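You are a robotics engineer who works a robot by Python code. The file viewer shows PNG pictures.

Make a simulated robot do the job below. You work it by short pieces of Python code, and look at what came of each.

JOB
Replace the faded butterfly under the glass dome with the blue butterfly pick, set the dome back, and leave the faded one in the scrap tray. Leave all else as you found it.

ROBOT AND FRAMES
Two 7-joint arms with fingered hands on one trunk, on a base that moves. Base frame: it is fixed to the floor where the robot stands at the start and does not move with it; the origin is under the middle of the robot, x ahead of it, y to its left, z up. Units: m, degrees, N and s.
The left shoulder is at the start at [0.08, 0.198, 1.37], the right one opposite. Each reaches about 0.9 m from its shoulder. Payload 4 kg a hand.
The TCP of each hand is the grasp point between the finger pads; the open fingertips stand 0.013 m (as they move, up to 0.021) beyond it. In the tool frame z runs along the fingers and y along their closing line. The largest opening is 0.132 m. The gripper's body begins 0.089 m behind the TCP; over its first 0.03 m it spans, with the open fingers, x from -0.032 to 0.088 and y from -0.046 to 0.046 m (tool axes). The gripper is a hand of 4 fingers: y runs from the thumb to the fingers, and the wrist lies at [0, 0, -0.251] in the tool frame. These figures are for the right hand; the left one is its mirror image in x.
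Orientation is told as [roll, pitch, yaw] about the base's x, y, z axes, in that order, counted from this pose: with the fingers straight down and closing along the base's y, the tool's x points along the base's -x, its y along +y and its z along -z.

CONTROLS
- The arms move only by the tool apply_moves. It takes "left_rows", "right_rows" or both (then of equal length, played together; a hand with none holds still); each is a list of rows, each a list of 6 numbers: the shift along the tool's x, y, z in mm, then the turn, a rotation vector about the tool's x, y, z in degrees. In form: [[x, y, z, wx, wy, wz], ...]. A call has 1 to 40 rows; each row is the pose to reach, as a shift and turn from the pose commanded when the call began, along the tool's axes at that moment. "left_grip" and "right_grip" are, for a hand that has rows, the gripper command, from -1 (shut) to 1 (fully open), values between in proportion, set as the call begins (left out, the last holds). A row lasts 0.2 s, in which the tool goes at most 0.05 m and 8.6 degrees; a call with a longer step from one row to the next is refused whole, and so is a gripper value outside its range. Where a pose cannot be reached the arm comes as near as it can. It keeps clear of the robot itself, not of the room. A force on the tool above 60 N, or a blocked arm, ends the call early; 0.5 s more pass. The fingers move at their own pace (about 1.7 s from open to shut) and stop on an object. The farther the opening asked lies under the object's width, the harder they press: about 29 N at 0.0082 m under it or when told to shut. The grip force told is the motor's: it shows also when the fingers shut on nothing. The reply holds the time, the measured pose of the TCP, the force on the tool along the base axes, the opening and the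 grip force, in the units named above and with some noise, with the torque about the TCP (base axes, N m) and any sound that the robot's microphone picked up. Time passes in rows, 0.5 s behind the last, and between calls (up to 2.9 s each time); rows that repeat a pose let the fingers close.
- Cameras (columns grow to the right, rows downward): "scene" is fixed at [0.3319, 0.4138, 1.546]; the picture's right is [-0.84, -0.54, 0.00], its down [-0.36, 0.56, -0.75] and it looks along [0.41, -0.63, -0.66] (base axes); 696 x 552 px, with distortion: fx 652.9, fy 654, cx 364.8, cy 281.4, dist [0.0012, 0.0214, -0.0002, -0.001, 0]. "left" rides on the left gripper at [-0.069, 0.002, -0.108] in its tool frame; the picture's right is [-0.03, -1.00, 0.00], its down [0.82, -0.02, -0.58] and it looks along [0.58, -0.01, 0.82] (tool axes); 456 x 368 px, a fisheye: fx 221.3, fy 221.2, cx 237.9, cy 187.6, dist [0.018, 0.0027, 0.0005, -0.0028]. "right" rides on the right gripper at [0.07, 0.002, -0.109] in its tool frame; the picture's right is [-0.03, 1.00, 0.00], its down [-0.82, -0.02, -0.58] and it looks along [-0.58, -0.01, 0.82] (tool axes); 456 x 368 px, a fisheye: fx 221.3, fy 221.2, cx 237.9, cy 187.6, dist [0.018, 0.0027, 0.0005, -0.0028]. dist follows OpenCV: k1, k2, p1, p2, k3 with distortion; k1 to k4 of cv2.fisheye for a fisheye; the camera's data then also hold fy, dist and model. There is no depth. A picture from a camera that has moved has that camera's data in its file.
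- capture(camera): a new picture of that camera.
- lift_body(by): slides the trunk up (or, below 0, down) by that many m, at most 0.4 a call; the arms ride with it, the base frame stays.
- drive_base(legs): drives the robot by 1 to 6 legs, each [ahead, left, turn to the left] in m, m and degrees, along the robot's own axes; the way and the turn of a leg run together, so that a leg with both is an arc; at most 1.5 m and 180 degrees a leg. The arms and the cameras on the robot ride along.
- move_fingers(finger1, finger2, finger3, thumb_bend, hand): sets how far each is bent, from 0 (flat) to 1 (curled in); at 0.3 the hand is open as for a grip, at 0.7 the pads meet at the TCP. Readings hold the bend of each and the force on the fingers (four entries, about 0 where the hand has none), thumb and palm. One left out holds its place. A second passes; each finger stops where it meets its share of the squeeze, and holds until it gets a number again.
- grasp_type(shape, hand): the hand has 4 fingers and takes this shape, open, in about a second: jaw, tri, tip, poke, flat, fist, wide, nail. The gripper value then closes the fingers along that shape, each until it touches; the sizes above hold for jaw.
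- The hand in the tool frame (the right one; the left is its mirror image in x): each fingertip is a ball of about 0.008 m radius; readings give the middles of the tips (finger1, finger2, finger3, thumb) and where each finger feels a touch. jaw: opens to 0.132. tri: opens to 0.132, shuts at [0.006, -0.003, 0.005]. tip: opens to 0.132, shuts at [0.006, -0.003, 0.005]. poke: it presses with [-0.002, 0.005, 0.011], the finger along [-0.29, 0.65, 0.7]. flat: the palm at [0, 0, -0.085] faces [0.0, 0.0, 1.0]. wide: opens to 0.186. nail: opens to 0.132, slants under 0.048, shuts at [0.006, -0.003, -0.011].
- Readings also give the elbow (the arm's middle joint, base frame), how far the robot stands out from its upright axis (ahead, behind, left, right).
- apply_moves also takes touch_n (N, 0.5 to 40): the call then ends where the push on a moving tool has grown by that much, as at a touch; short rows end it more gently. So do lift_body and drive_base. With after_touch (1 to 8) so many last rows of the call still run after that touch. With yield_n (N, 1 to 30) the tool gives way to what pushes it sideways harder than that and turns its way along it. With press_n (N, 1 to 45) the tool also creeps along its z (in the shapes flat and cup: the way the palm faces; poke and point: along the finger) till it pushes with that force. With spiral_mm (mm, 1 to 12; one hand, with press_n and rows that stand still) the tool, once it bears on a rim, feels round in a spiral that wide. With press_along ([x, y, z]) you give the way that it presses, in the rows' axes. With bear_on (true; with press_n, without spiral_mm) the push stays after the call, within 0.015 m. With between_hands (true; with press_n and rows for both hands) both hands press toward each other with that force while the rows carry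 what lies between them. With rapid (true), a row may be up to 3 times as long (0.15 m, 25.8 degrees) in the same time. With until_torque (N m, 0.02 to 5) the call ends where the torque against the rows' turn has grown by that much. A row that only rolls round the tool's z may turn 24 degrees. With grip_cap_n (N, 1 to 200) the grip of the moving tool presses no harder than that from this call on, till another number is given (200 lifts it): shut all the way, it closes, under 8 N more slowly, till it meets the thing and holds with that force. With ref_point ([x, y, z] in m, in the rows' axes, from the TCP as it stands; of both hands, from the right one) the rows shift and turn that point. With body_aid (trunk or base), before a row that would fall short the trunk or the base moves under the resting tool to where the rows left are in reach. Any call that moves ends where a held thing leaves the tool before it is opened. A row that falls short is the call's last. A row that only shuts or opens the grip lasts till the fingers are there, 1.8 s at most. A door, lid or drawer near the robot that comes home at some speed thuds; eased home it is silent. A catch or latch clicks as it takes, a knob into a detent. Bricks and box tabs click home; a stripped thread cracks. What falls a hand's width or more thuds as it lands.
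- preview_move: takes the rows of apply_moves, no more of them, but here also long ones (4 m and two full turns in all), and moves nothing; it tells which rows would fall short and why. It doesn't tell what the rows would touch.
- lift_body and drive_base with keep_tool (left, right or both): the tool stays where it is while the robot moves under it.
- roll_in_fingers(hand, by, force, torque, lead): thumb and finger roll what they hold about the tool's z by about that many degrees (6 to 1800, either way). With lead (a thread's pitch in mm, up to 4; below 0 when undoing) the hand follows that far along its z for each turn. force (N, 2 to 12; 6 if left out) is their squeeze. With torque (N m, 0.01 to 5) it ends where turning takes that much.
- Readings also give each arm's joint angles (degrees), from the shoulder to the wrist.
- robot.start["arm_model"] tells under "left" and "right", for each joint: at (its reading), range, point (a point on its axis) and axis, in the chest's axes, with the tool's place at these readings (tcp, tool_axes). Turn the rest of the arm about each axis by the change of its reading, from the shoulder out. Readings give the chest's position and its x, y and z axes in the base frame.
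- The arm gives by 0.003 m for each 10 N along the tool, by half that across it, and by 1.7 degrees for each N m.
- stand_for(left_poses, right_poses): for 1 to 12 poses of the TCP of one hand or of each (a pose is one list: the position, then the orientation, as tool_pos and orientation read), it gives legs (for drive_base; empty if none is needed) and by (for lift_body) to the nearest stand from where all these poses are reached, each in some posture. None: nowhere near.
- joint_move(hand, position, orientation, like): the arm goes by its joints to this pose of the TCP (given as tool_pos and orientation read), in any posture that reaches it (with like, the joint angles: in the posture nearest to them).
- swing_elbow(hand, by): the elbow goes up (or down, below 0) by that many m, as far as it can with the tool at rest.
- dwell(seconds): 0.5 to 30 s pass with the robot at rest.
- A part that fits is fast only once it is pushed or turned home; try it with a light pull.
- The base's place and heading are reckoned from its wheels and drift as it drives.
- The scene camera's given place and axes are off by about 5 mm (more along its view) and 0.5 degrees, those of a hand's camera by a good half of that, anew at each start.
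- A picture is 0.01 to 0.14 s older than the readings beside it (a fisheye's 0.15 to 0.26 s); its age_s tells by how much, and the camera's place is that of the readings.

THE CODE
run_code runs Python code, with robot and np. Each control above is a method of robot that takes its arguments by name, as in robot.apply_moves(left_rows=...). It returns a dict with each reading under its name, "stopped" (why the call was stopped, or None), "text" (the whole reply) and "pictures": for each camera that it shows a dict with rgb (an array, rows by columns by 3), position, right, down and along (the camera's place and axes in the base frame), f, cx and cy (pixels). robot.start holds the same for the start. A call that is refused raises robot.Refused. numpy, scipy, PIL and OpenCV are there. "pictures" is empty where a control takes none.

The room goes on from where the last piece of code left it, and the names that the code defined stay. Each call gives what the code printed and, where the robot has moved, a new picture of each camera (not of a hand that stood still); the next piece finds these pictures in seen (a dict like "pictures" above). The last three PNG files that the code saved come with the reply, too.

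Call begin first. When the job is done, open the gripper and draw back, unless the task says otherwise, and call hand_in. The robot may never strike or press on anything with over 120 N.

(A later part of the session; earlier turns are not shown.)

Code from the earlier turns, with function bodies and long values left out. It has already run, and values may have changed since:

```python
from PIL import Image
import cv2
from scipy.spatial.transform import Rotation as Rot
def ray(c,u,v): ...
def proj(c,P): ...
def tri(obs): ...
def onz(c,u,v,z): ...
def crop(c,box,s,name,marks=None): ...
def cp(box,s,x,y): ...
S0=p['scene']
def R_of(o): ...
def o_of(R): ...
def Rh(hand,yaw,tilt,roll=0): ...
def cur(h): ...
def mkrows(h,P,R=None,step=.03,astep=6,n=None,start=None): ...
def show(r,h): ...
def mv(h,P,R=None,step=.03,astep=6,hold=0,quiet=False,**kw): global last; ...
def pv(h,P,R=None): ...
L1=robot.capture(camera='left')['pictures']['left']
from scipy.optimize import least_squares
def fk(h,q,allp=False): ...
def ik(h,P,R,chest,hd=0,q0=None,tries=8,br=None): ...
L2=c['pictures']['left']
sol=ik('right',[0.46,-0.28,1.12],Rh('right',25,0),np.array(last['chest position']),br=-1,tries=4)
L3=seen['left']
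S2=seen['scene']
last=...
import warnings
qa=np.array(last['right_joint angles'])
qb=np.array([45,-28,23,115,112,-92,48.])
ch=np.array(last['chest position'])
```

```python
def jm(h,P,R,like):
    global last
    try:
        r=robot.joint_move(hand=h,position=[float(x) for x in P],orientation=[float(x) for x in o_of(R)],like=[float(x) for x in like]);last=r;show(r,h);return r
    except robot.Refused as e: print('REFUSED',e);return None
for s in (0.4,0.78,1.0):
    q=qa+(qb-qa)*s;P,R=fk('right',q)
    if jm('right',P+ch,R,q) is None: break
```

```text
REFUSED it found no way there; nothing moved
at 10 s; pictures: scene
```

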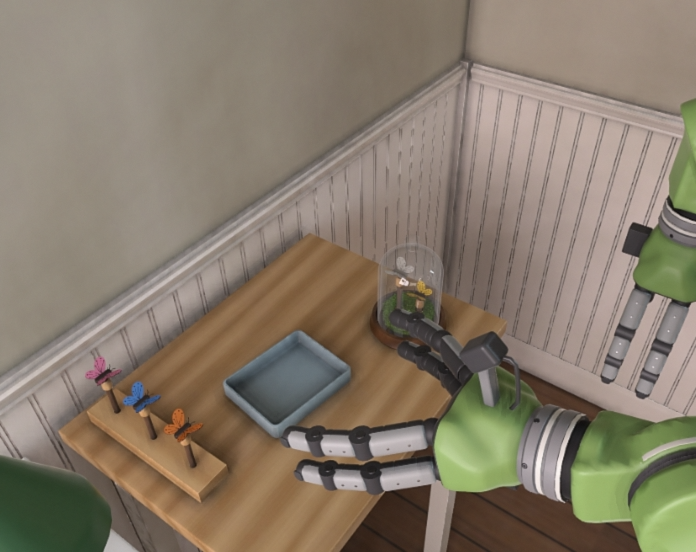

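```python
def pathrows(h,poses):
    p0,R0_=cur(h);rows=[]
    for P,R in poses:
        rows.append(list(np.r_[R0_.T@(P-p0)*1000,Rot.from_matrix(R0_.T@R).as_rotvec(degrees=True)]))
    return rows
poses=[]
for s in np.linspace(0,0.4,16)[1:]:
    P,R=fk('right',qa+(qb-qa)*s);poses.append((P+ch,R))
rows=pathrows('right',poses)
t=robot.preview_move(right_rows=rows)['text'];print(t)
if t.startswith('every'):
    r=robot.apply_moves(right_rows=rows);last=r;show(r,'right')
```

```text
right hand would fall short: row 9 (row 9: the arm would meet the robot's body; short by 0.024 m and 6.0 degrees; another posture of the arm reaches the last pose; with body_aid the robot looks for a place from which the rows are in reach)
right fingertips at the last pose, as now bent (base frame): [[0.44, -0.481, 1.088], [0.47, -0.462, 1.087], [0.486, -0.479, 1.233], [0.455, -0.499, 1.234]]
at 10 s; pictures: scene
```

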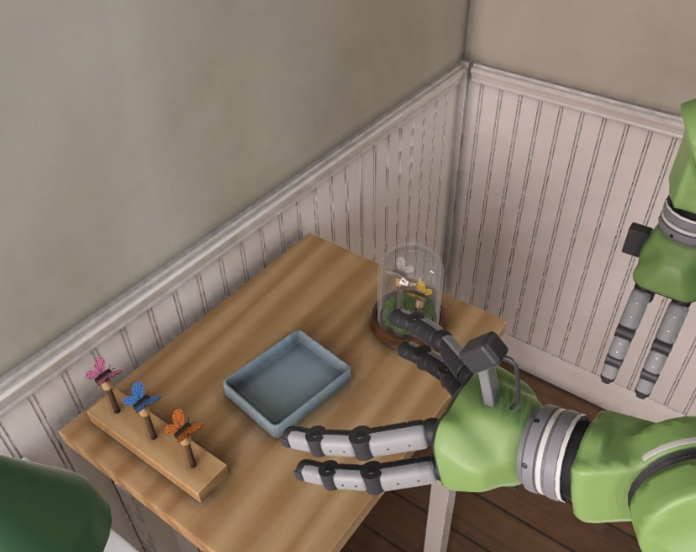

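```python
wps=[qa,np.array([0,-35,55,85,112,110,25.]),np.array([12,-22,30,90,125,40,20.]),np.array([25,-15,20,100,125,-40,30.]),np.array([35,-12,15,105,115,-85,45.])]
for q in wps:
    P,R,pts=fk('right',q,True);print(P+ch,R[:,2],R[:,0],pts[3]+ch)
poses=[]
for a_,b_ in zip(wps[:2],wps[1:3]):
  for s in np.linspace(0,1,11)[1:]:
    P,R=fk('right',a_+(b_-a_)*s);poses.append((P+ch,R))
rows=pathrows('right',poses)
t=robot.preview_move(right_rows=rows)['text'];print(t)
```

```text
[ 0.3442 -0.1794  1.0251] [ 0.0002  0.0012 -1.    ] [-1.     -0.0009 -0.0002] [ 0.0588 -0.1997  1.1643]
[ 0.4328 -0.3332  0.9229] [ 0.2132 -0.5368 -0.8163] [-0.9106 -0.412   0.0331] [ 0.0752 -0.1982  1.0836]
[ 0.5707 -0.4047  0.9857] [ 0.771  -0.5707 -0.2826] [-0.5078 -0.8188  0.2678] [ 0.0765 -0.1974  1.0496]
[ 0.5842 -0.2907  1.196 ] [0.8832 0.1551 0.4426] [-0.2804 -0.5818  0.7634] [ 0.0866 -0.2012  1.0402]
[ 0.5332 -0.2242  1.123 ] [0.7884 0.6063 0.1042] [-0.0474 -0.1091  0.9929] [ 0.0883 -0.2038  1.0365]
every row is in reach
right fingertips at the last pose, as now bent (base frame): [[0.536, -0.427, 0.921], [0.554, -0.398, 0.911], [0.611, -0.389, 1.048], [0.592, -0.418, 1.058]]
at 10 s; pictures: scene
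```

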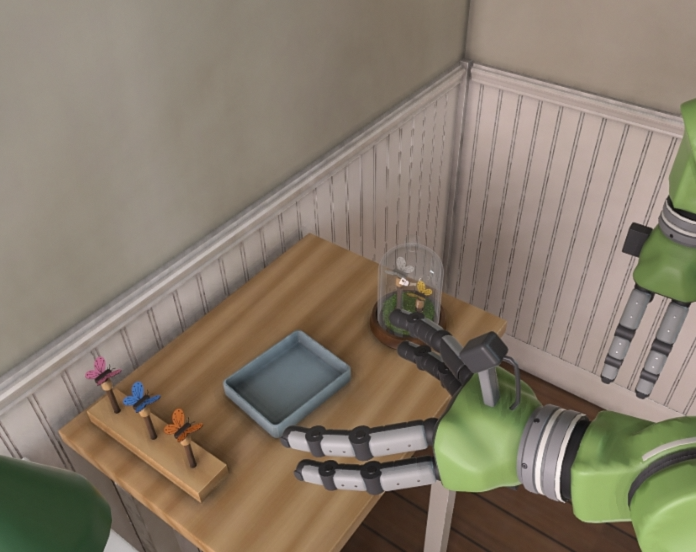

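```python
wps=[qa,np.array([0,-35,62,90,112,110,25.]),np.array([12,-22,35,100,125,40,20.]),np.array([25,-15,20,102,125,-40,30.]),np.array([35,-12,15,107,115,-85,45.])]
for q in wps:
    P,R,pts=fk('right',q,True);print(P+ch,R[:,2])
poses=[]
for a_,b_ in zip(wps[:2],wps[1:3]):
  for s in np.linspace(0,1,11)[1:]:
    P,R=fk('right',a_+(b_-a_)*s);poses.append((P+ch,R))
rows=pathrows('right',poses)
t=robot.preview_move(right_rows=rows)['text'];print(t)
if t.startswith('every'):
    r=robot.apply_moves(right_rows=rows);last=r;show(r,'right');print(r['chest position'])
```

```text
[ 0.3442 -0.1794  1.0251] [ 0.0002  0.0012 -1.    ]
[ 0.4754 -0.3332  1.013 ] [ 0.3782 -0.5368 -0.7541]
[ 0.5829 -0.4073  1.13  ] [ 0.8135 -0.5797 -0.0471]
[ 0.579  -0.2882  1.213 ] [0.8688 0.1619 0.468 ]
[ 0.5306 -0.2224  1.1361] [0.7853 0.6085 0.1146]
every row is in reach
right fingertips at the last pose, as now bent (base frame): [[0.565, -0.434, 1.06], [0.585, -0.405, 1.054], [0.606, -0.388, 1.2], [0.585, -0.417, 1.206]]
stopped None | right pos [0.583, -0.4074, 1.1279] ori [-87.4, 9.8, 54.7] F [0.2, -0.1, -1.2] w 0.1319 grip 0.1 J [12.1, -28.9, 46.7, 92.2, 121.7, 37.3, 25.5]
[0.0017, 0.0, 1.3658]
at 15 s; pictures: scene, right
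```

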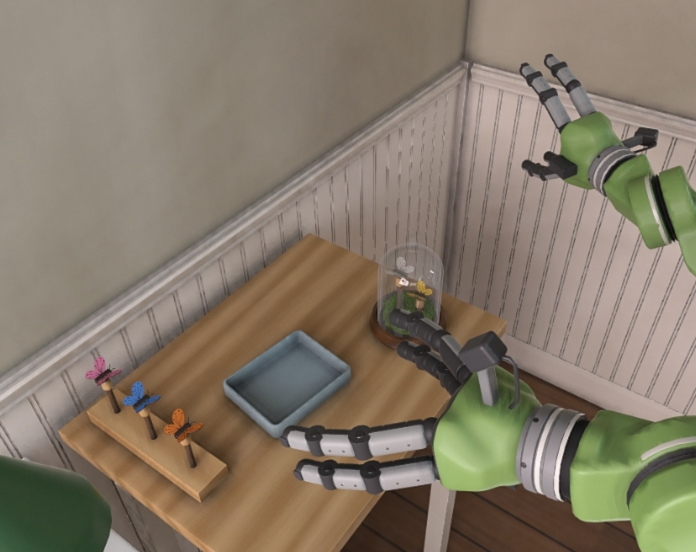

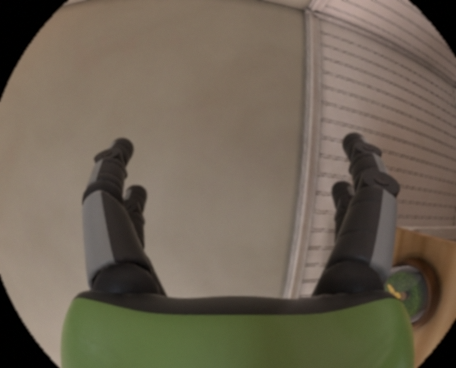

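```python
ch=np.array(last['chest position'])
for q in wps[3:]:
    P,R=fk('right',q)
    if jm('right',P+ch,R,q) is None: break
```

```text
stopped None | right pos [0.5789, -0.2877, 1.2133] ori [-136.4, 50.0, 61.9] F [1.0, -0.1, 0.0] w 0.1319 grip 0.1 J [25.2, -17.0, 23.9, 99.8, 125.5, -40.5, 29.6]
stopped None | right pos [0.531, -0.2221, 1.1352] ori [-167.4, 83.4, 50.3] F [-0.2, -0.3, -0.5] w 0.1319 grip 0.0 J [35.1, -16.3, 23.6, 102.9, 114.9, -85.1, 45.2]
at 18 s; pictures: scene, right
```

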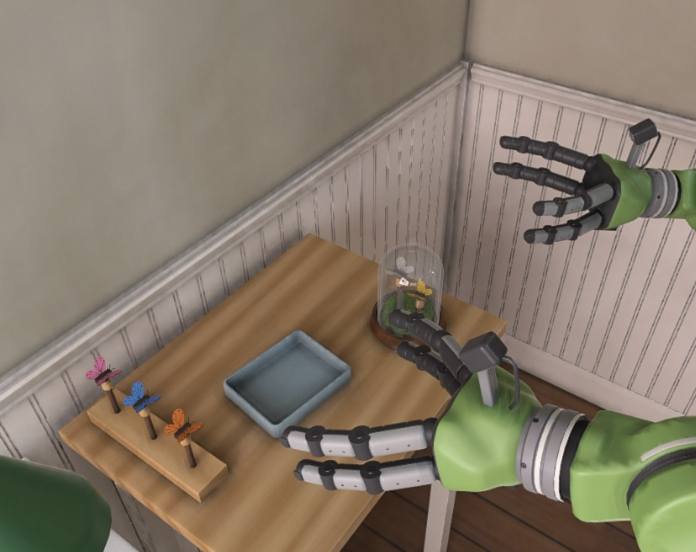

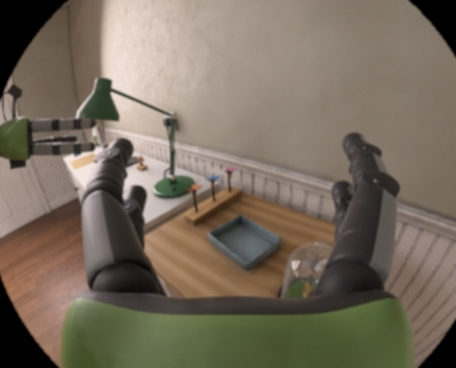

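```python
r=robot.drive_base(legs=[[0.18,-0.04,0]]);last=r;print(r['text'])
```

```text
clock: 20.4
left_tool_pos: [0.6989, 0.0965, 1.1378]
left_orientation: [0.1, -75.1, -0.4]
left_force: [0.3, -0.1, 0.3]
left_ft_torque: [-0.03, -0.02, -0.04]
left_width: 0.1319
left_finger_force: 0.1
left_shape: jaw
left_bend: [0.3, 0.3, 0.3, 0.3]
left_finger forces: [0.1, 0.0, 0.0, 0.0, 0.1, 0.1]
left_fingertips: [[-0.0178, 0.0739, 0.0048], [0.0167, 0.0743, 0.0043], [0.0183, -0.0743, 0.0061], [-0.0173, -0.0738, 0.0052]]
left_joint angles: [-16.4, -37.4, 37.4, 124.9, 143.6, 60.9, -89.4]
left_elbow: [0.1945, 0.1746, 1.0587]
right_tool_pos: [0.7094, -0.264, 1.1342]
right_orientation: [-166.6, 83.5, 51.1]
right_force: [1.0, -0.2, 0.3]
right_ft_torque: [0.0, -0.03, -0.03]
right_width: 0.1319
right_finger_force: 0.1
right_shape: jaw
right_bend: [0.3, 0.3, 0.3, 0.3]
right_finger forces: [0.0, 0.0, 0.0, 0.0, 0.0, 0.1]
right_fingertips: [[0.0179, 0.074, 0.0047], [-0.0187, 0.0739, 0.0052], [-0.0174, -0.0744, 0.0053], [0.0185, -0.0737, 0.0048]]
right_joint angles: [35.1, -16.3, 23.6, 102.8, 115.0, -85.2, 45.2]
right_elbow: [0.265, -0.2413, 1.0369]
trunk travel left (down, up): [-0.769, 0.071]
robot x, y, heading: [0.1771, -0.0412, -0.0]
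stands out: [0.595, 0.275, 0.293, 0.435]
chest position: [0.1805, -0.0416, 1.3594]
chest axes: [[1.0, -0.0014, -0.0024], [0.0014, 1.0, 0.0007], [0.0024, -0.0007, 1.0]]
at 20 s; pictures: scene, right, left
```

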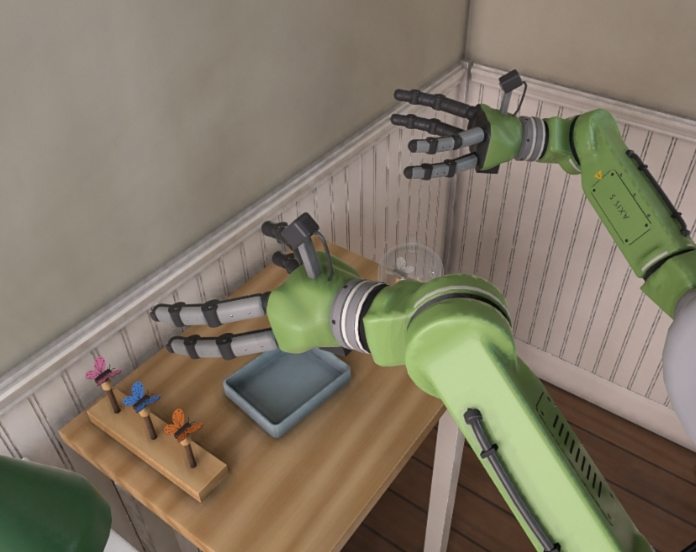

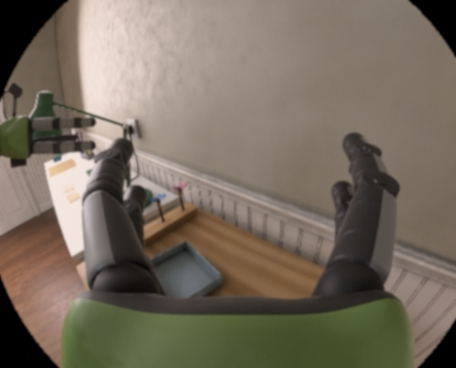

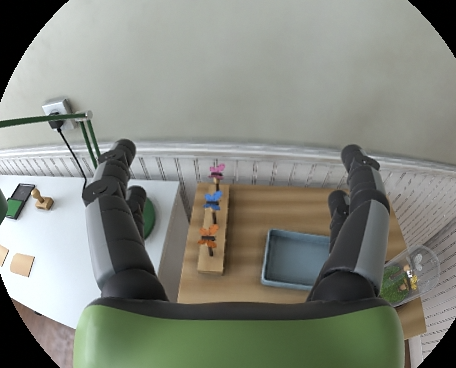

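```python
def chain(h,pts,step=.03,astep=6):
    st=cur(h);poses=[]
    for P,R in pts:
        P=np.array(P,float); R=st[1] if R is None else R
        w=Rot.from_matrix(st[1].T@R).as_rotvec()
        n=int(max(1,np.ceil(np.linalg.norm(P-st[0])/step),np.ceil(np.degrees(np.linalg.norm(w))/astep)))
        for i in range(1,n+1): poses.append((st[0]+(P-st[0])*i/n,st[1]@Rot.from_rotvec(w*i/n).as_matrix()))
        st=(P,R)
    return pathrows(h,poses)
def pvc(h,pts,**k):
    t=robot.preview_move(**{h+'_rows':chain(h,pts,**k)})['text'];print(t.split('\n')[0]);return t.startswith('every')
def go(h,pts,step=.03,astep=6,hold=0,check=True,**kw):
    global last
    if check and not pvc(h,pts,step=step,astep=astep): return None
    rows=chain(h,pts,step,astep);rows+=[rows[-1]]*hold
    if 'grip' in kw: kw[h+'_grip']=kw.pop('grip')
    r=robot.apply_moves(**{h+'_rows':rows},**kw);last=r;show(r,h);return r
Rd=Rh('right',40,5)
pvc('right',[([0.59,-0.32,1.13],Rd),([0.59,-0.32,0.89],None),([0.68,-0.24,0.89],None),([0.68,-0.24,1.04],None),([0.85,-0.26,1.04],None),([0.85,-0.26,0.87],None)],step=.045)
```

```text
every row is in reach
at 20 s; pictures: scene
```

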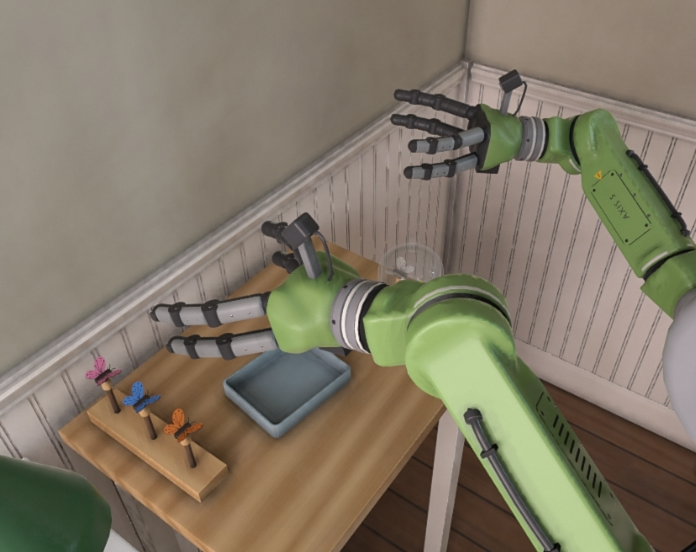

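```python
Rd=Rh('right',45,0)
go('right',[([0.585,-0.335,1.13],Rd),([0.585,-0.335,0.93],None)])
go('left',[([0.72,0.03,1.04],Rh('left',-20,25))])
cL=robot.capture(camera='left')['pictures']['left'];cR=robot.capture(camera='right')['pictures']['right']
crop(cR,(160,60,320,220),6,'a.png')
```

```text
every row is in reach
stopped None | right pos [0.5837, -0.3341, 0.9302] ori [164.8, 89.7, 29.9] F [-0.3, -0.6, 0.0] w 0.1319 grip 0.0 J [61.3, -8.0, 10.6, 75.7, 137.2, -135.0, 38.1]
left hand would fall short: row 4, 5 (row 4: joint 5 at its end (1 is at the shoulder); short by 0.011 m and 2.0 degrees; another posture of the arm reaches the last pose; with body_aid the robot looks for a place from which the rows are in reach)
at 23 s; pictures: scene, right, a.png
```

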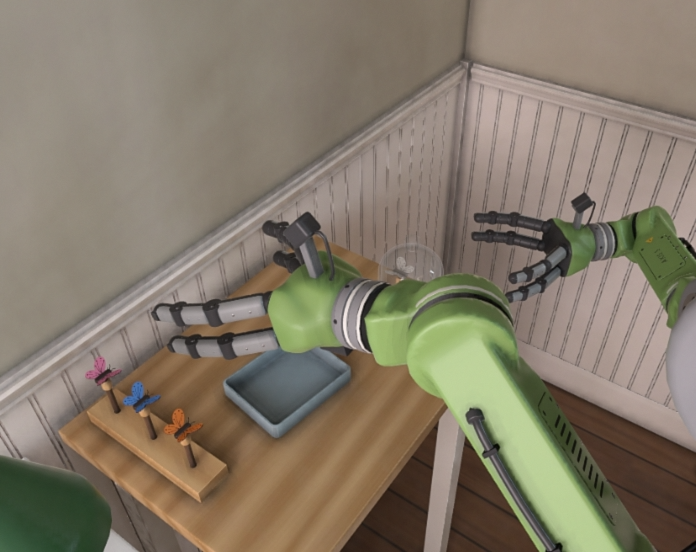

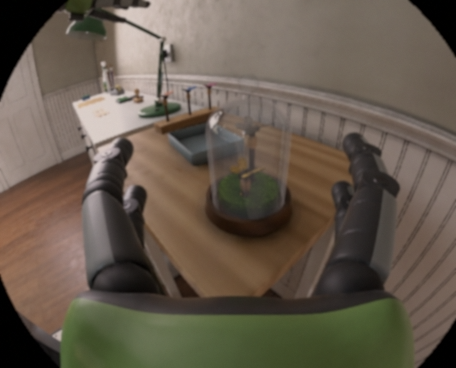

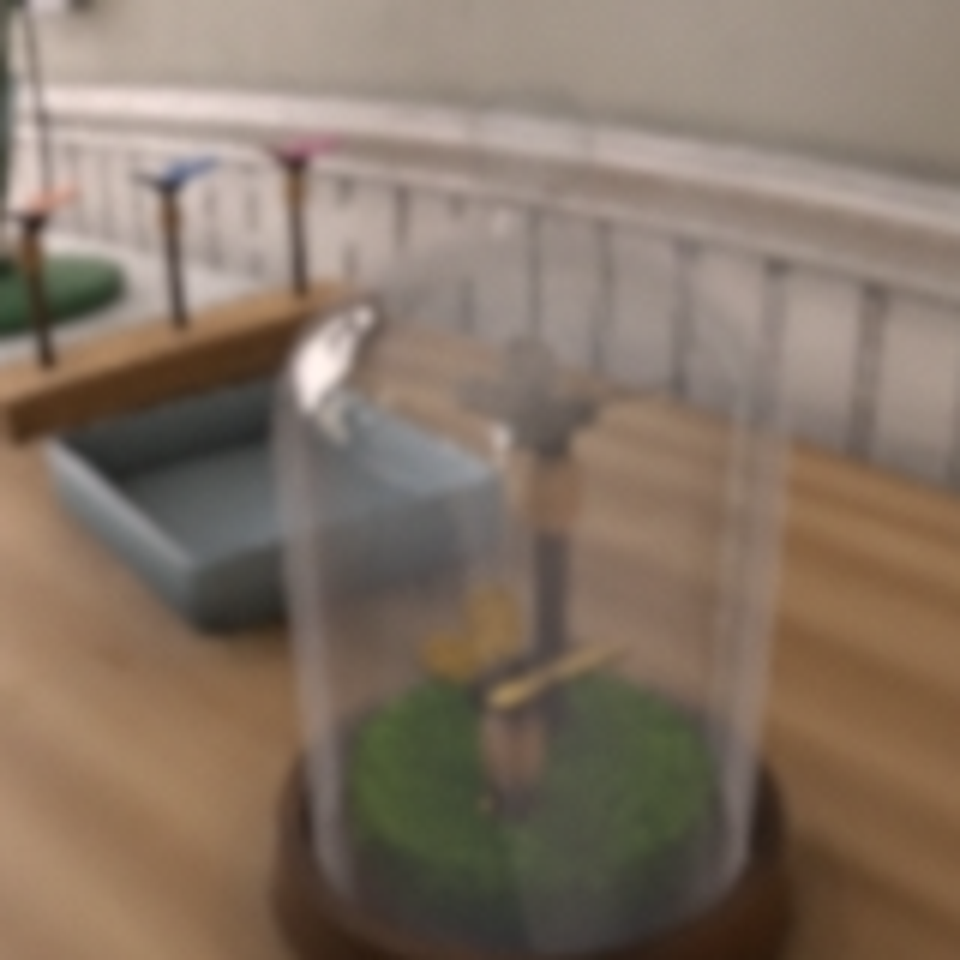

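```python
R1=cR
def fitcyl(views,x0=(0.68,-0.24,0.048)):
    rs=[]
    for c,box,s,L,Rr in views:
        for sg,pts in ((1,L),(-1,Rr)):
            for q in pts:
                o,d=ray(c,*cp(box,s,*q));n=np.array([d[1],-d[0]]);n/=np.linalg.norm(n);rs.append((o[:2],n,sg))
    f=lambda x:[(x[:2]-o)@n-sg*x[2] for o,n,sg in rs]
    o=least_squares(f,x0);return o.x,o.fun
vR=(R1,(160,60),6,[(277,500),(295,700),(312,830)],[(790,450),(770,720),(755,830)])
vS=(S0,(350,225),8,[(224,350),(218,600),(219,750)],[(753,400),(735,600),(718,760)])
vL=(L2,(220,60),6,[(205,520),(192,640),(184,740)],[(605,620),(560,730),(530,800)])
for vs in ([vR,vS,vL],[vR,vS],[vR,vL],[vS,vL]): print(fitcyl(vs))
go('left',[([0.72,0.0,1.03],Rh('left',-12,30))])
L4=robot.capture(camera='left')['pictures']['left']
crop(L4,(300,100,456,280),6,'a.png')
```

```text
(array([ 0.6826, -0.2482,  0.0498]), array([-0.0015, -0.0009, -0.0013, -0.0002, -0.0018, -0.0015, -0.0028,
       -0.0025, -0.0032, -0.0026, -0.0032, -0.0032,  0.003 ,  0.0031,
        0.0023,  0.0043,  0.0028,  0.0017]))
(array([ 0.681 , -0.2512,  0.0496]), array([-0.0008, -0.0002, -0.0006,  0.0014, -0.0002,  0.    ,  0.0004,
        0.0007,  0.    , -0.0002, -0.0008, -0.0008]))
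(array([ 0.6857, -0.247 ,  0.0503]), array([-0.0001,  0.0005,  0.0001,  0.0009, -0.0007, -0.0005,  0.0001,
        0.0002, -0.0006,  0.0015,  0.    , -0.001 ]))
(array([ 0.6746, -0.2383,  0.0481]), array([ 0.0006,  0.001 ,  0.0003, -0.001 , -0.0016, -0.0016, -0.0005,
       -0.0004, -0.0011,  0.0026,  0.0012,  0.0002]))
every row is in reach
stopped None | left pos [0.721, 0.0022, 1.0325] ori [-0.1, -60.2, -11.7] F [0.5, 0.1, -0.9] w 0.1319 grip 0.0 J [-23.8, -27.6, 36.8, 107.7, 149.0, 67.9, -95.8]
at 25 s; pictures: scene, right, left, a.png
```

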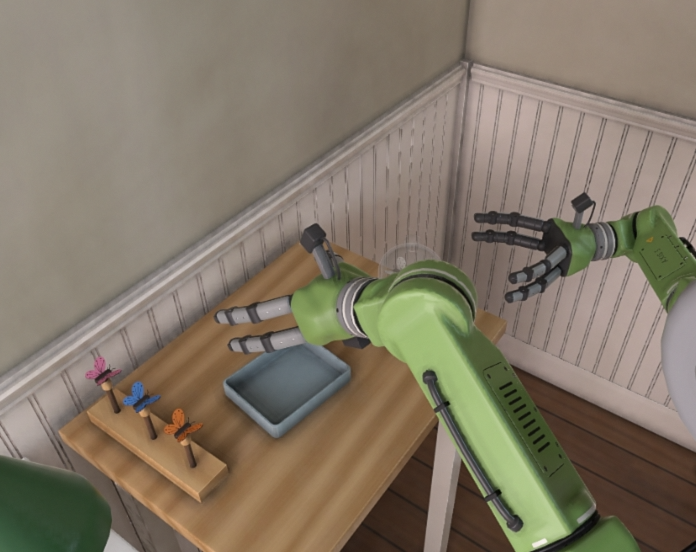

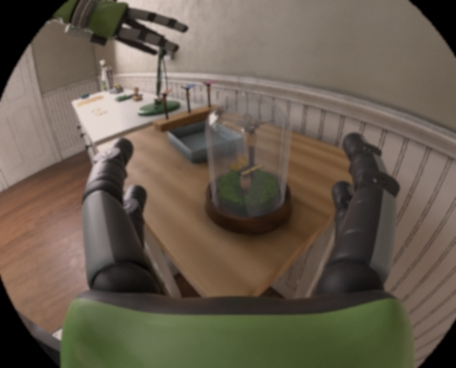

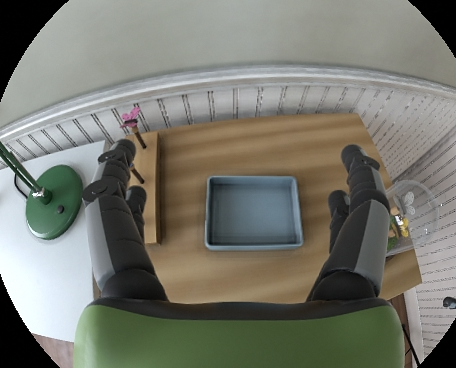

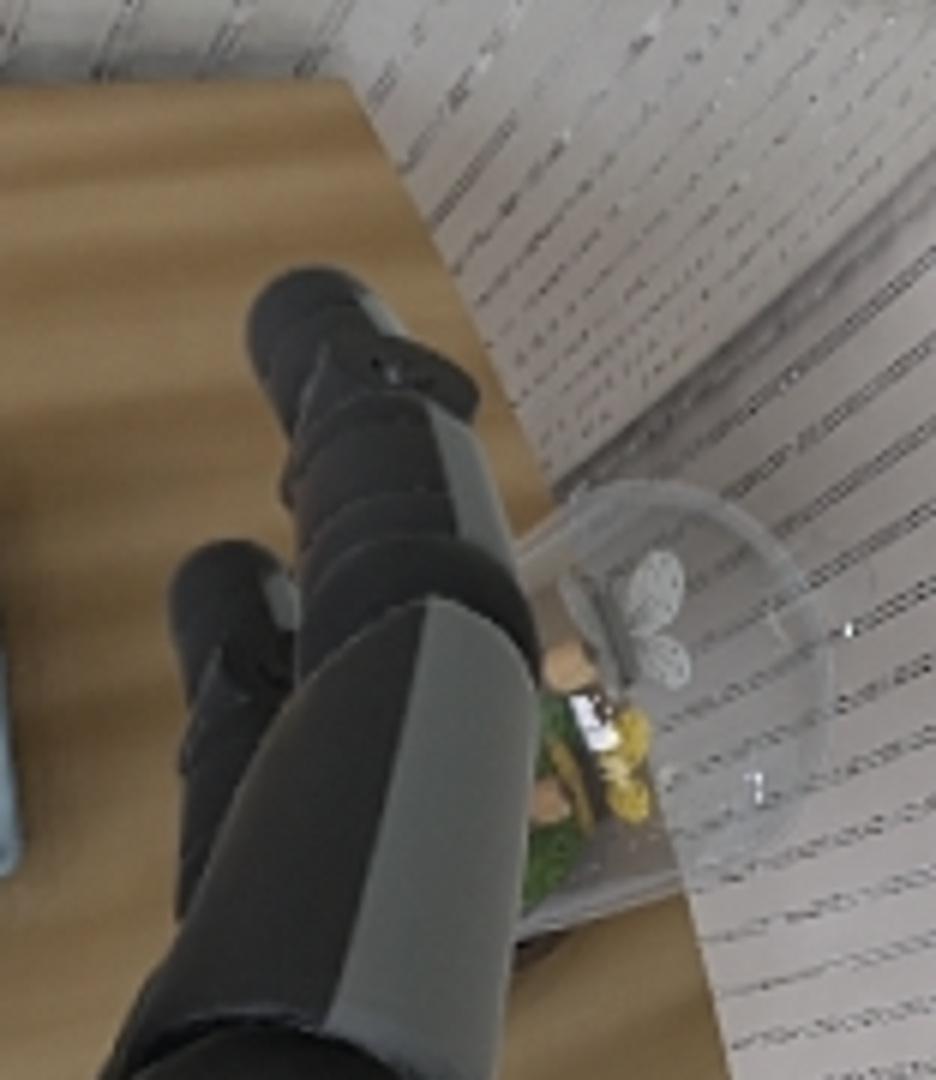

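```python
show(last,'right');print(last['chest position'])
def tipsW(r,h):
    P=np.array(r[h+'_tool_pos']);R=R_of(r[h+'_orientation'])
    return [P+R@np.array(t) for t in r[h+'_fingertips']]
def draw(c,box,s,name,balls=(),pts=(),lines=()):
    a=np.array(Image.fromarray(c['rgb']).crop(box).resize((int((box[2]-box[0])*s),int((box[3]-box[1])*s)),Image.BICUBIC))
    f=lambda P:tuple(int(round(x)) for x in (proj(c,P)+.5-np.array(box[:2]))*s)
    for P,rad in balls:
        d=np.array(P)-c['position'];D=np.linalg.norm(d);d/=D;u=np.cross(d,[0.1,0.2,1]);u/=np.linalg.norm(u);v=np.cross(d,u)
        for t in np.linspace(0,2*np.pi,30): cv2.circle(a,f(P+rad*(u*np.cos(t)+v*np.sin(t))),1,(255,255,0),-1)
    for P in pts: cv2.circle(a,f(P),2,(255,0,0),-1)
    for Ls in lines:
        for P in Ls: cv2.circle(a,f(P),1,(0,255,255),-1)
    Image.fromarray(a).save(name)
def circ(c,r,z,n=60): return [np.array([c[0]+r*np.cos(t),c[1]+r*np.sin(t),z]) for t in np.linspace(0,2*np.pi,n)]
c=robot.capture(camera='right');R2=c['pictures']['right'];print(c['text'][:300])
draw(R2,(80,60,400,260),4,'a.png',balls=[(P,.008) for P in tipsW(last,'right')],lines=[circ((.683,-.249),.05,z) for z in (.81,.86,.91)]+[circ((.683,-.249),.06,.79)])
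draw(L4,(80,100,400,260),4,'b.png',balls=[(P,.008) for P in tipsW(last,'left')])
```

```text
stopped None | right pos [0.5837, -0.3343, 0.9301] ori [128.0, 89.8, -6.9] F [-0.3, -0.9, 0.3] w 0.1319 grip 0.0 J [61.4, -8.1, 10.7, 75.9, 137.0, -134.9, 38.2]
[0.1787, -0.0405, 1.359]
taken
at 25 s; pictures: a.png, b.png
```

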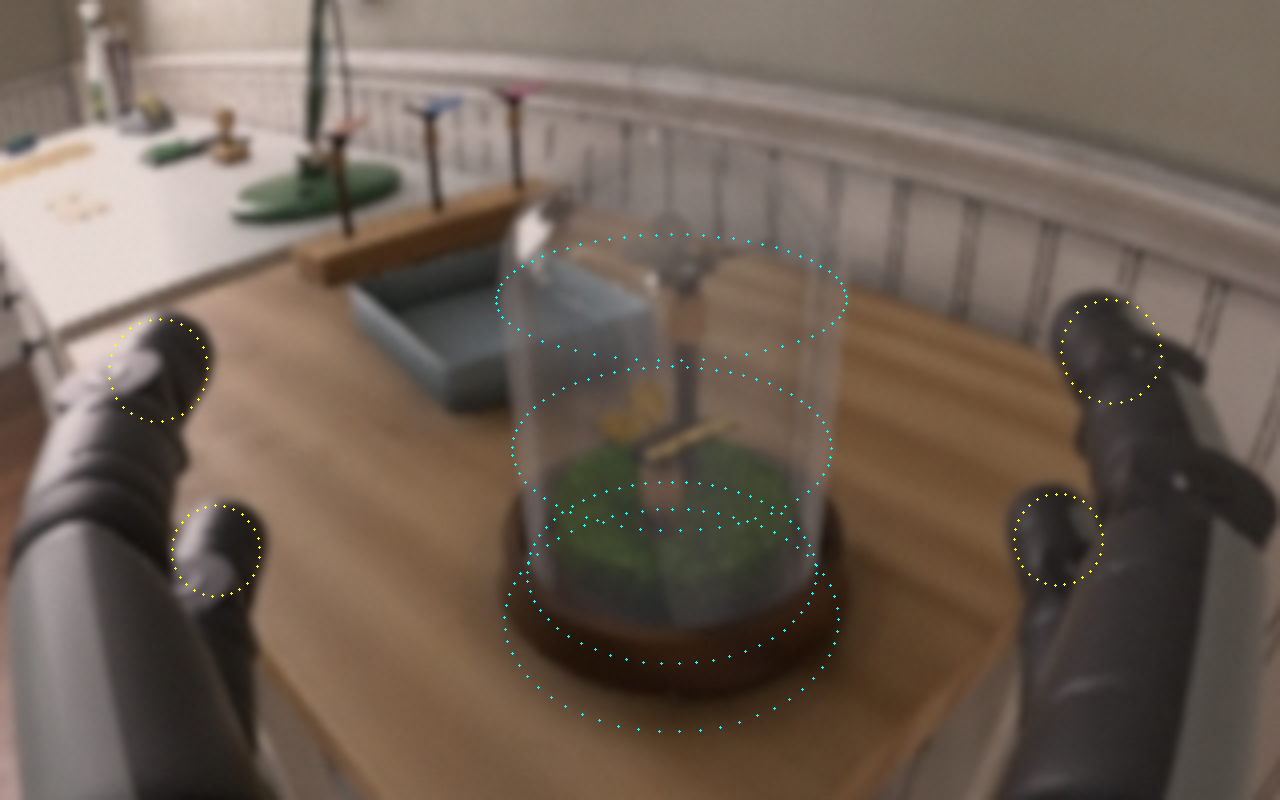

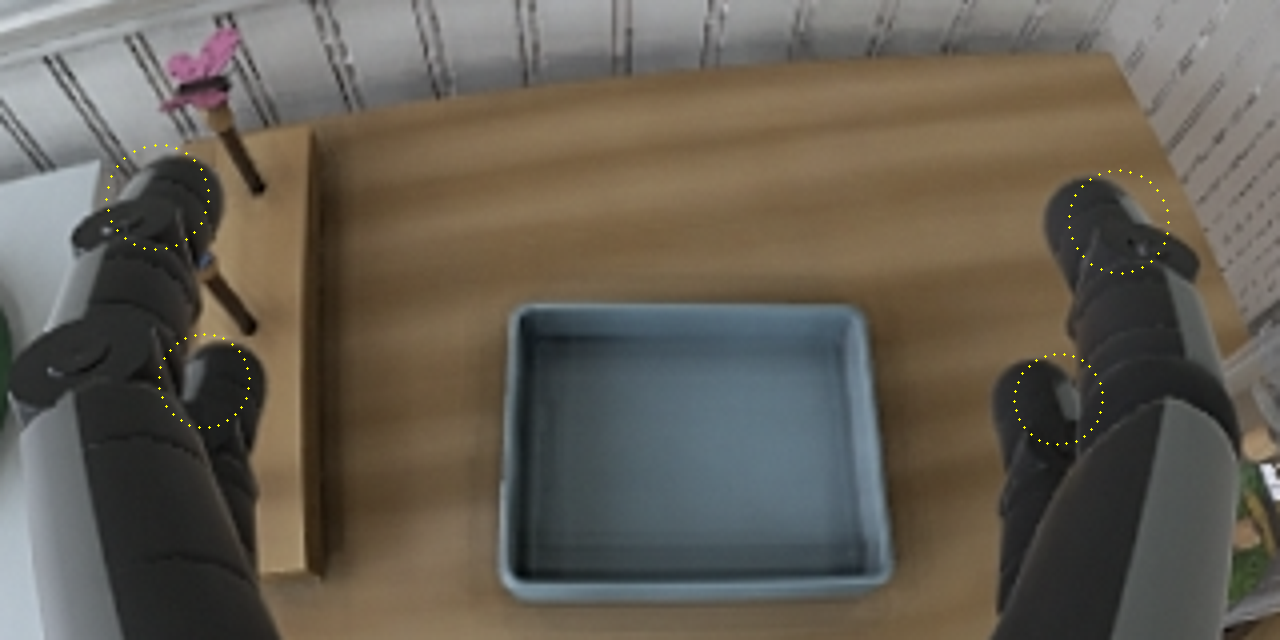

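```python
def snap(cam,dw=True):
    global last
    if dw: last=robot.dwell(seconds=0.6)
    c=robot.capture(camera=cam)['pictures'][cam]
    if cam!='scene':
        c['tp']=np.array(last[cam+'_tool_pos']);c['tR']=R_of(last[cam+'_orientation']);c['tips']=np.array(last[cam+'_fingertips'])
    return c
R2=snap('right')
go('right',[([0.585,-0.27,0.92],Rh('right',12,0))]);R3=snap('right')
go('right',[([0.595,-0.32,0.90],Rh('right',40,0)),([0.625,-0.308,0.89],Rh('right',45,0))]);R4=snap('right')
L=[circ((.684,-.249),.0495,z) for z in (.82,.87,.91)]+[circ((.684,-.249),.06,.80)]
draw(R3,(140,50,340,270),5,'a.png',lines=L);draw(R4,(140,20,340,270),5,'b.png',lines=L);draw(R2,(140,50,340,270),5,'c.png',lines=L)
```

```text
right hand would fall short: row 6 (row 6: the arm would meet the robot's body; short by 0.01 m and 5.0 degrees; the last pose is in reach with the trunk moved by -0.5 m; with body_aid the robot looks for a place from which the rows are in reach)
every row is in reach
stopped None | right pos [0.6235, -0.3091, 0.8905] ori [-133.3, 89.9, 91.8] F [0.1, 0.9, 0.1] w 0.1319 grip 0.1 J [52.6, -2.5, 5.7, 67.2, 128.6, -120.3, 21.3]
at 29 s; pictures: scene, right, a.png, b.png, c.png
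```

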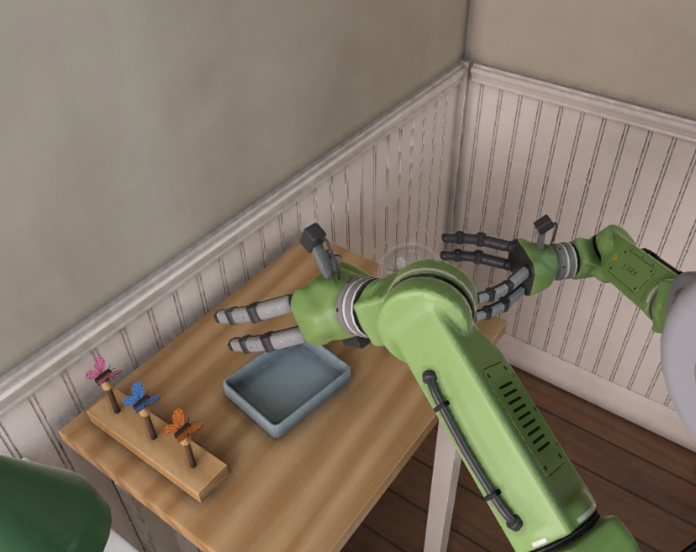

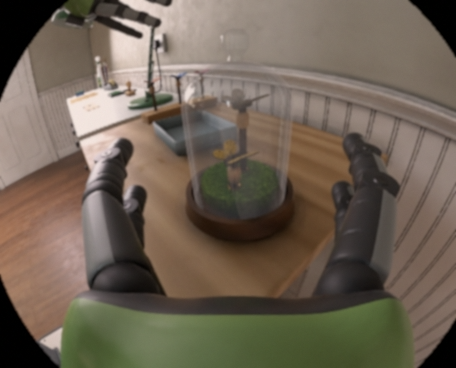

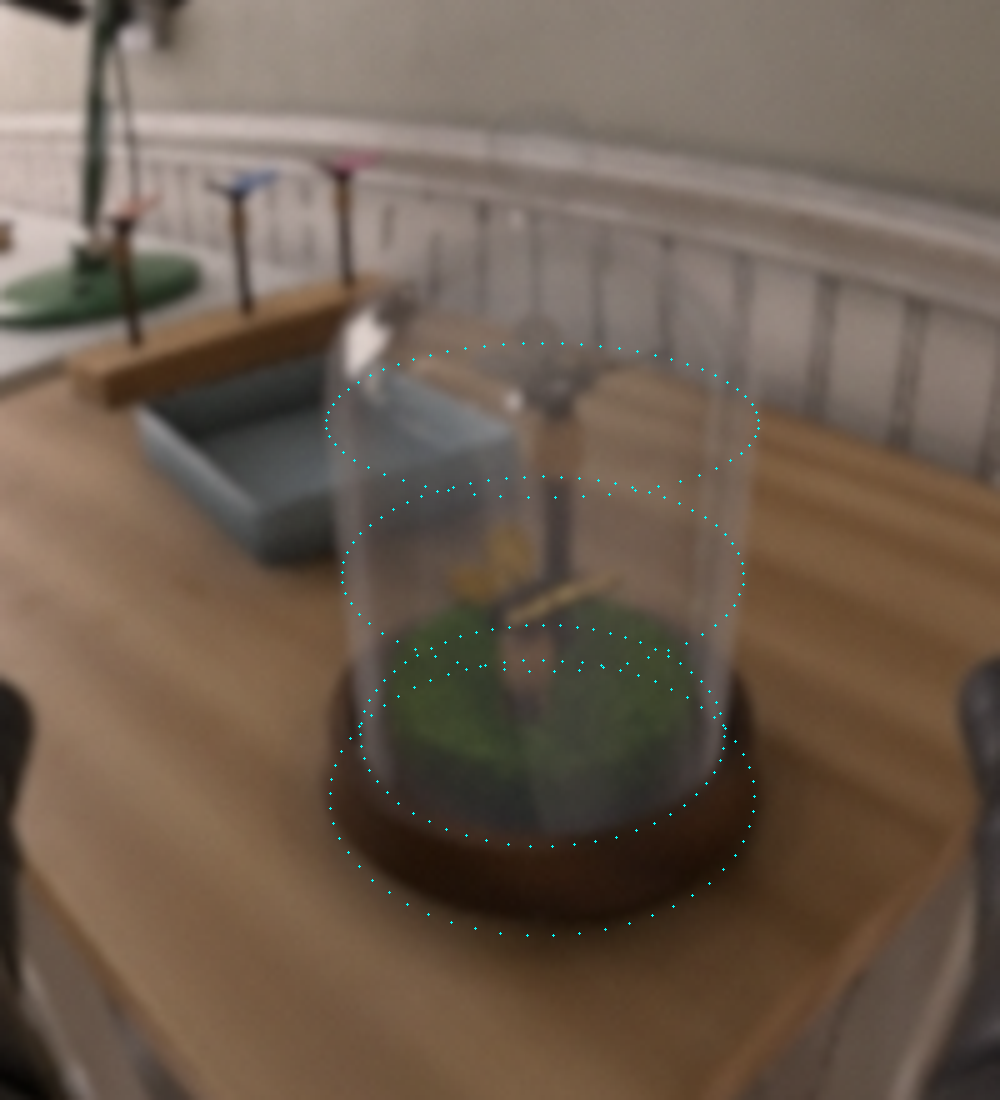

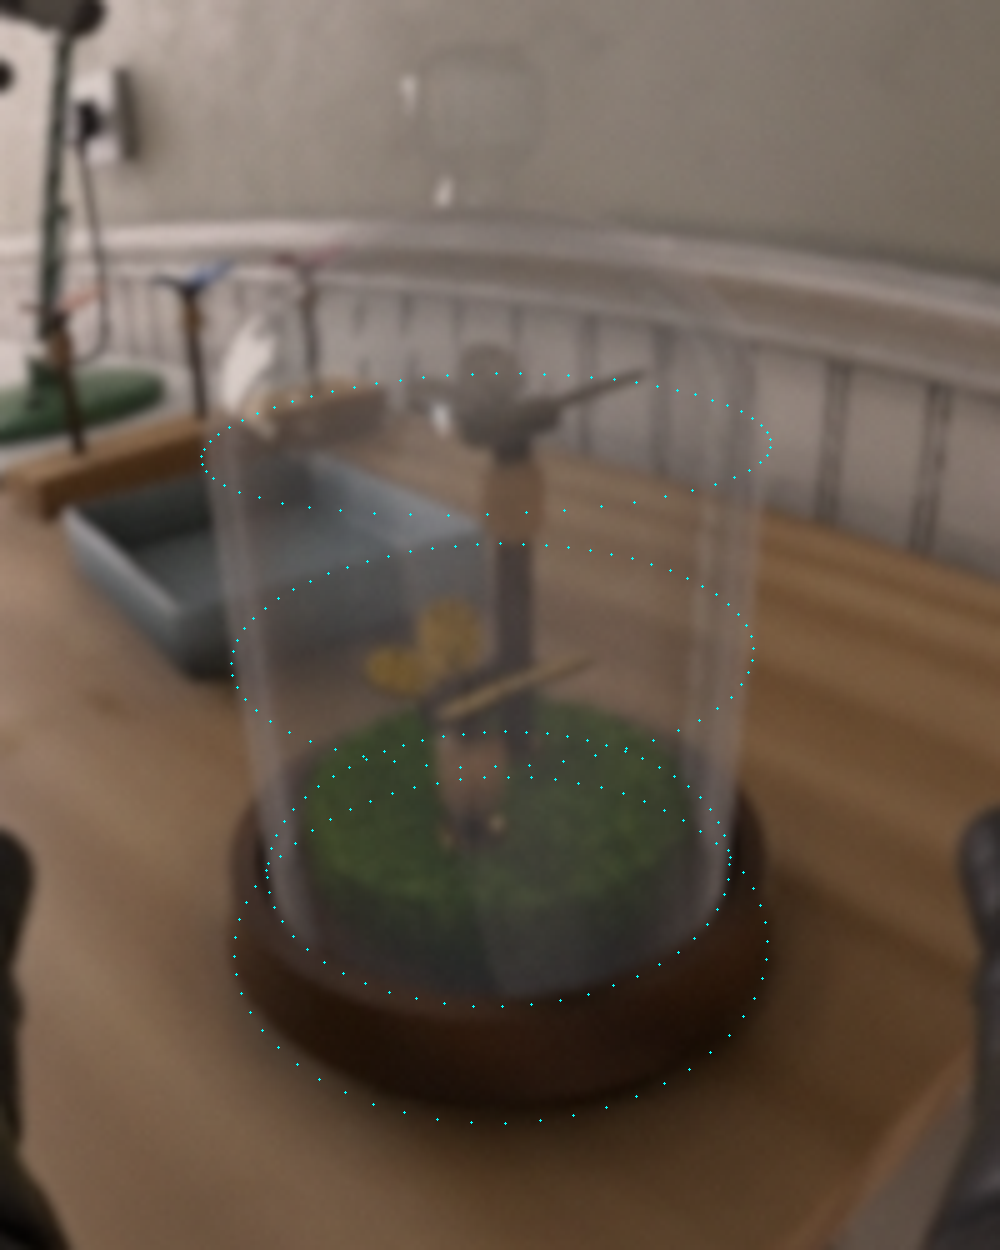

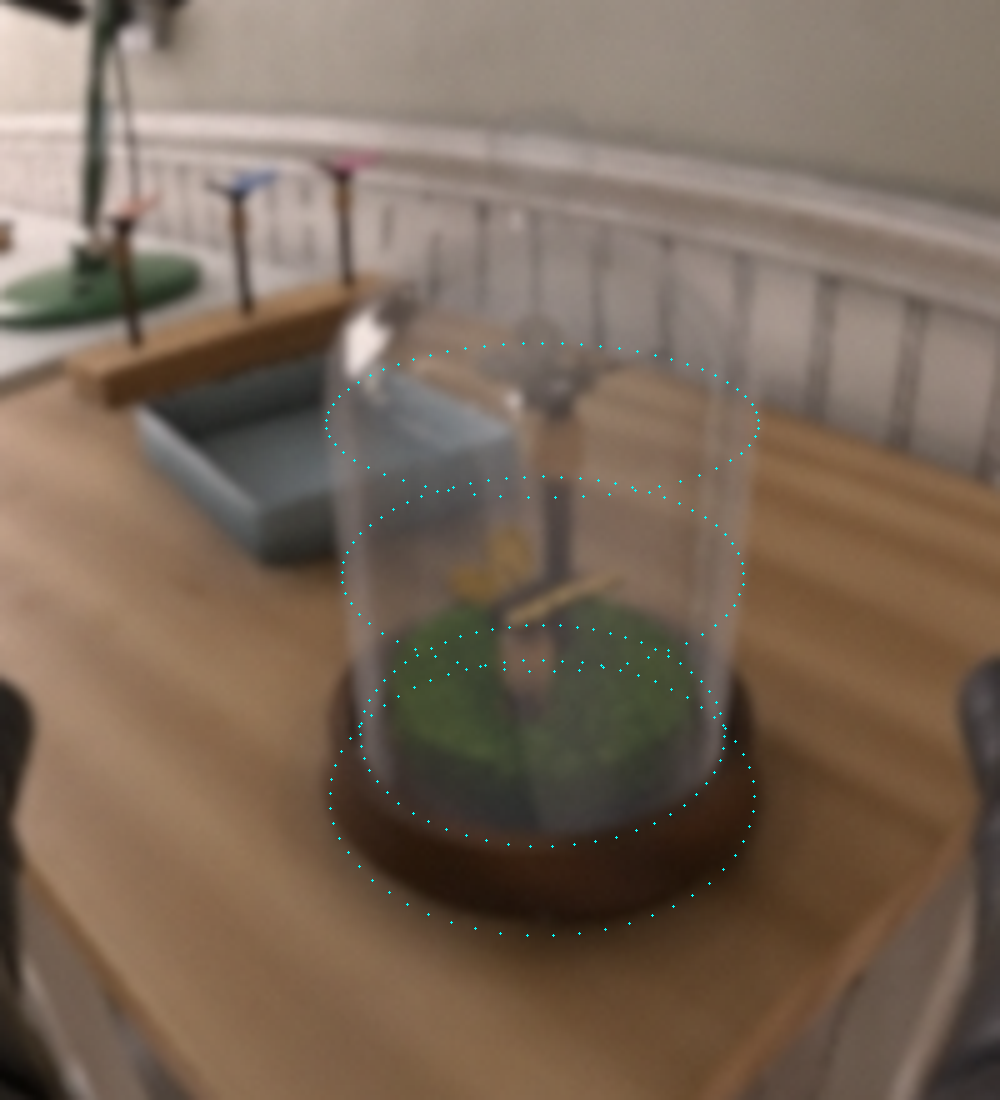

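```python
DC=np.array([0.684,-0.249]);u45=np.array([np.cos(np.pi/4),np.sin(np.pi/4)])
G=np.r_[DC-0.004*u45,0.879]
go('right',[([*(DC-0.06*u45),0.879],Rd),(G,Rd)],step=.01,touch_n=4)
R5=snap('right');show(last,'right');print(last['right_finger forces'])
L=[circ(DC,.0495,z) for z in (.824,.861,.897)]+[circ(DC,.06,.803)]
draw(R5,(80,0,400,310),3.5,'a.png',lines=L,balls=[(P,.008) for P in tipsW(last,'right')])
```

```text
every row is in reach
stopped None | right pos [0.683, -0.2497, 0.8794] ori [-108.7, 89.9, 116.4] F [0.5, 0.3, 0.1] w 0.1319 grip 0.1 J [37.4, -1.0, 4.2, 65.0, 123.6, -100.1, 8.9]
stopped None | right pos [0.6828, -0.2499, 0.8794] ori [-106.0, 89.9, 119.0] F [0.9, 0.1, 0.5] w 0.1319 grip 0.0 J [37.5, -1.1, 4.2, 65.1, 123.6, -100.1, 8.9]
[0.1, 0.0, 0.0, 0.0, 0.1, 0.0]
at 33 s; pictures: scene, right, a.png
```

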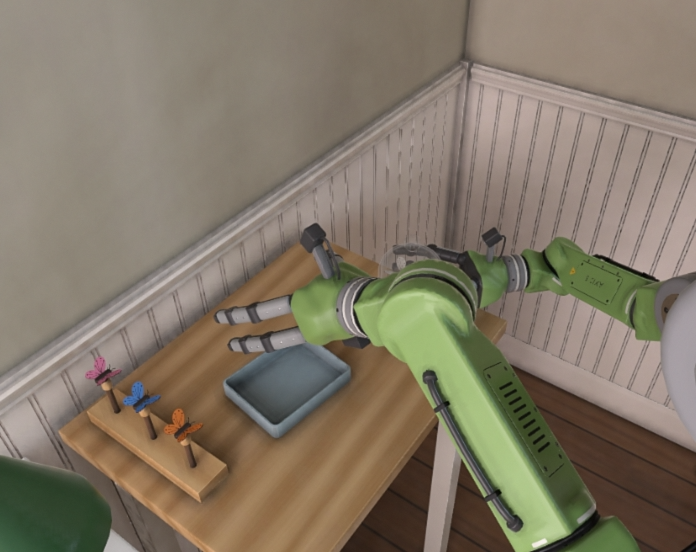

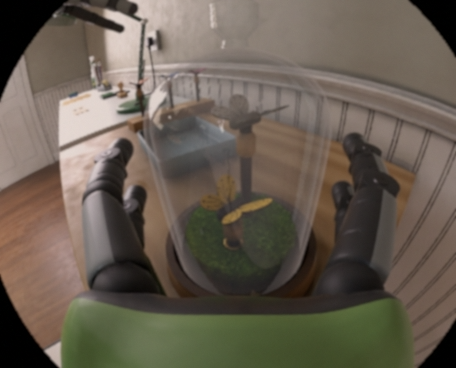

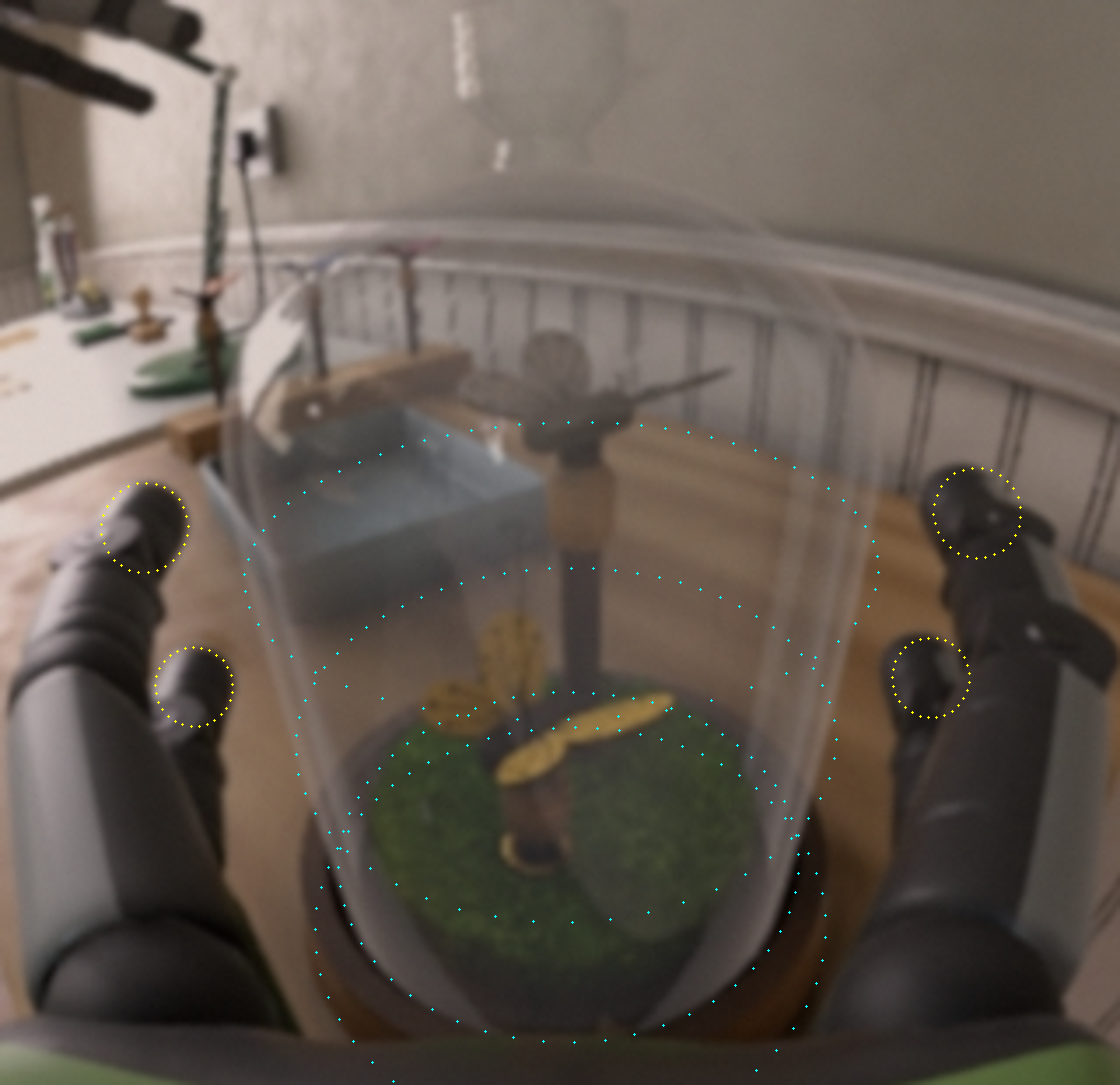

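```python
r=robot.apply_moves(right_rows=[[0]*6]*10,right_grip=-1,grip_cap_n=12);last=r
print('\n'.join(l for l in r['text'].split('\n') if not l.startswith('left')))
```

```text
clock: 36.9
right_tool_pos: [0.683, -0.2496, 0.8795]
right_orientation: [-122.7, 89.9, 102.4]
right_force: [0.8, 0.0, 0.3]
right_mean force: [0.56, 0.42, 0.04]
right_ft_torque: [-0.03, -0.02, 0.02]
right_width: 0.094
right_finger_force: 11.8
right_shape: jaw
right_bend: [0.41, 0.41, 0.42, 0.42]
right_finger forces: [10.2, 10.3, 9.9, 0.0, 10.5, 0.0]
right_fingertips: [[0.0188, 0.0552, 0.0053], [-0.0189, 0.0546, 0.0038], [-0.0178, -0.0533, 0.0059], [0.0188, -0.054, 0.0049]]
right_touch: [[0.018, 0.0501, 0.0034], [-0.0179, 0.0498, 0.0041], [-0.0175, -0.0491, 0.0038], [0.0173, -0.0486, 0.0033]]
right_joint angles: [37.4, -1.0, 4.2, 65.0, 123.7, -100.1, 8.9]
right_elbow: [0.2931, -0.2634, 1.0283]
right joints allow a turn about the tool's z of: [160.0, -180.0]
trunk travel left (down, up): [-0.769, 0.071]
robot x, y, heading: [0.1769, -0.0412, -0.0]
stands out: [0.584, 0.275, 0.302, 0.45]
chest position: [0.1782, -0.0409, 1.3599]
chest axes: [[1.0, -0.0013, -0.0013], [0.0013, 1.0, 0.0004], [0.0013, -0.0004, 1.0]]
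at 37 s; pictures: scene, right
```

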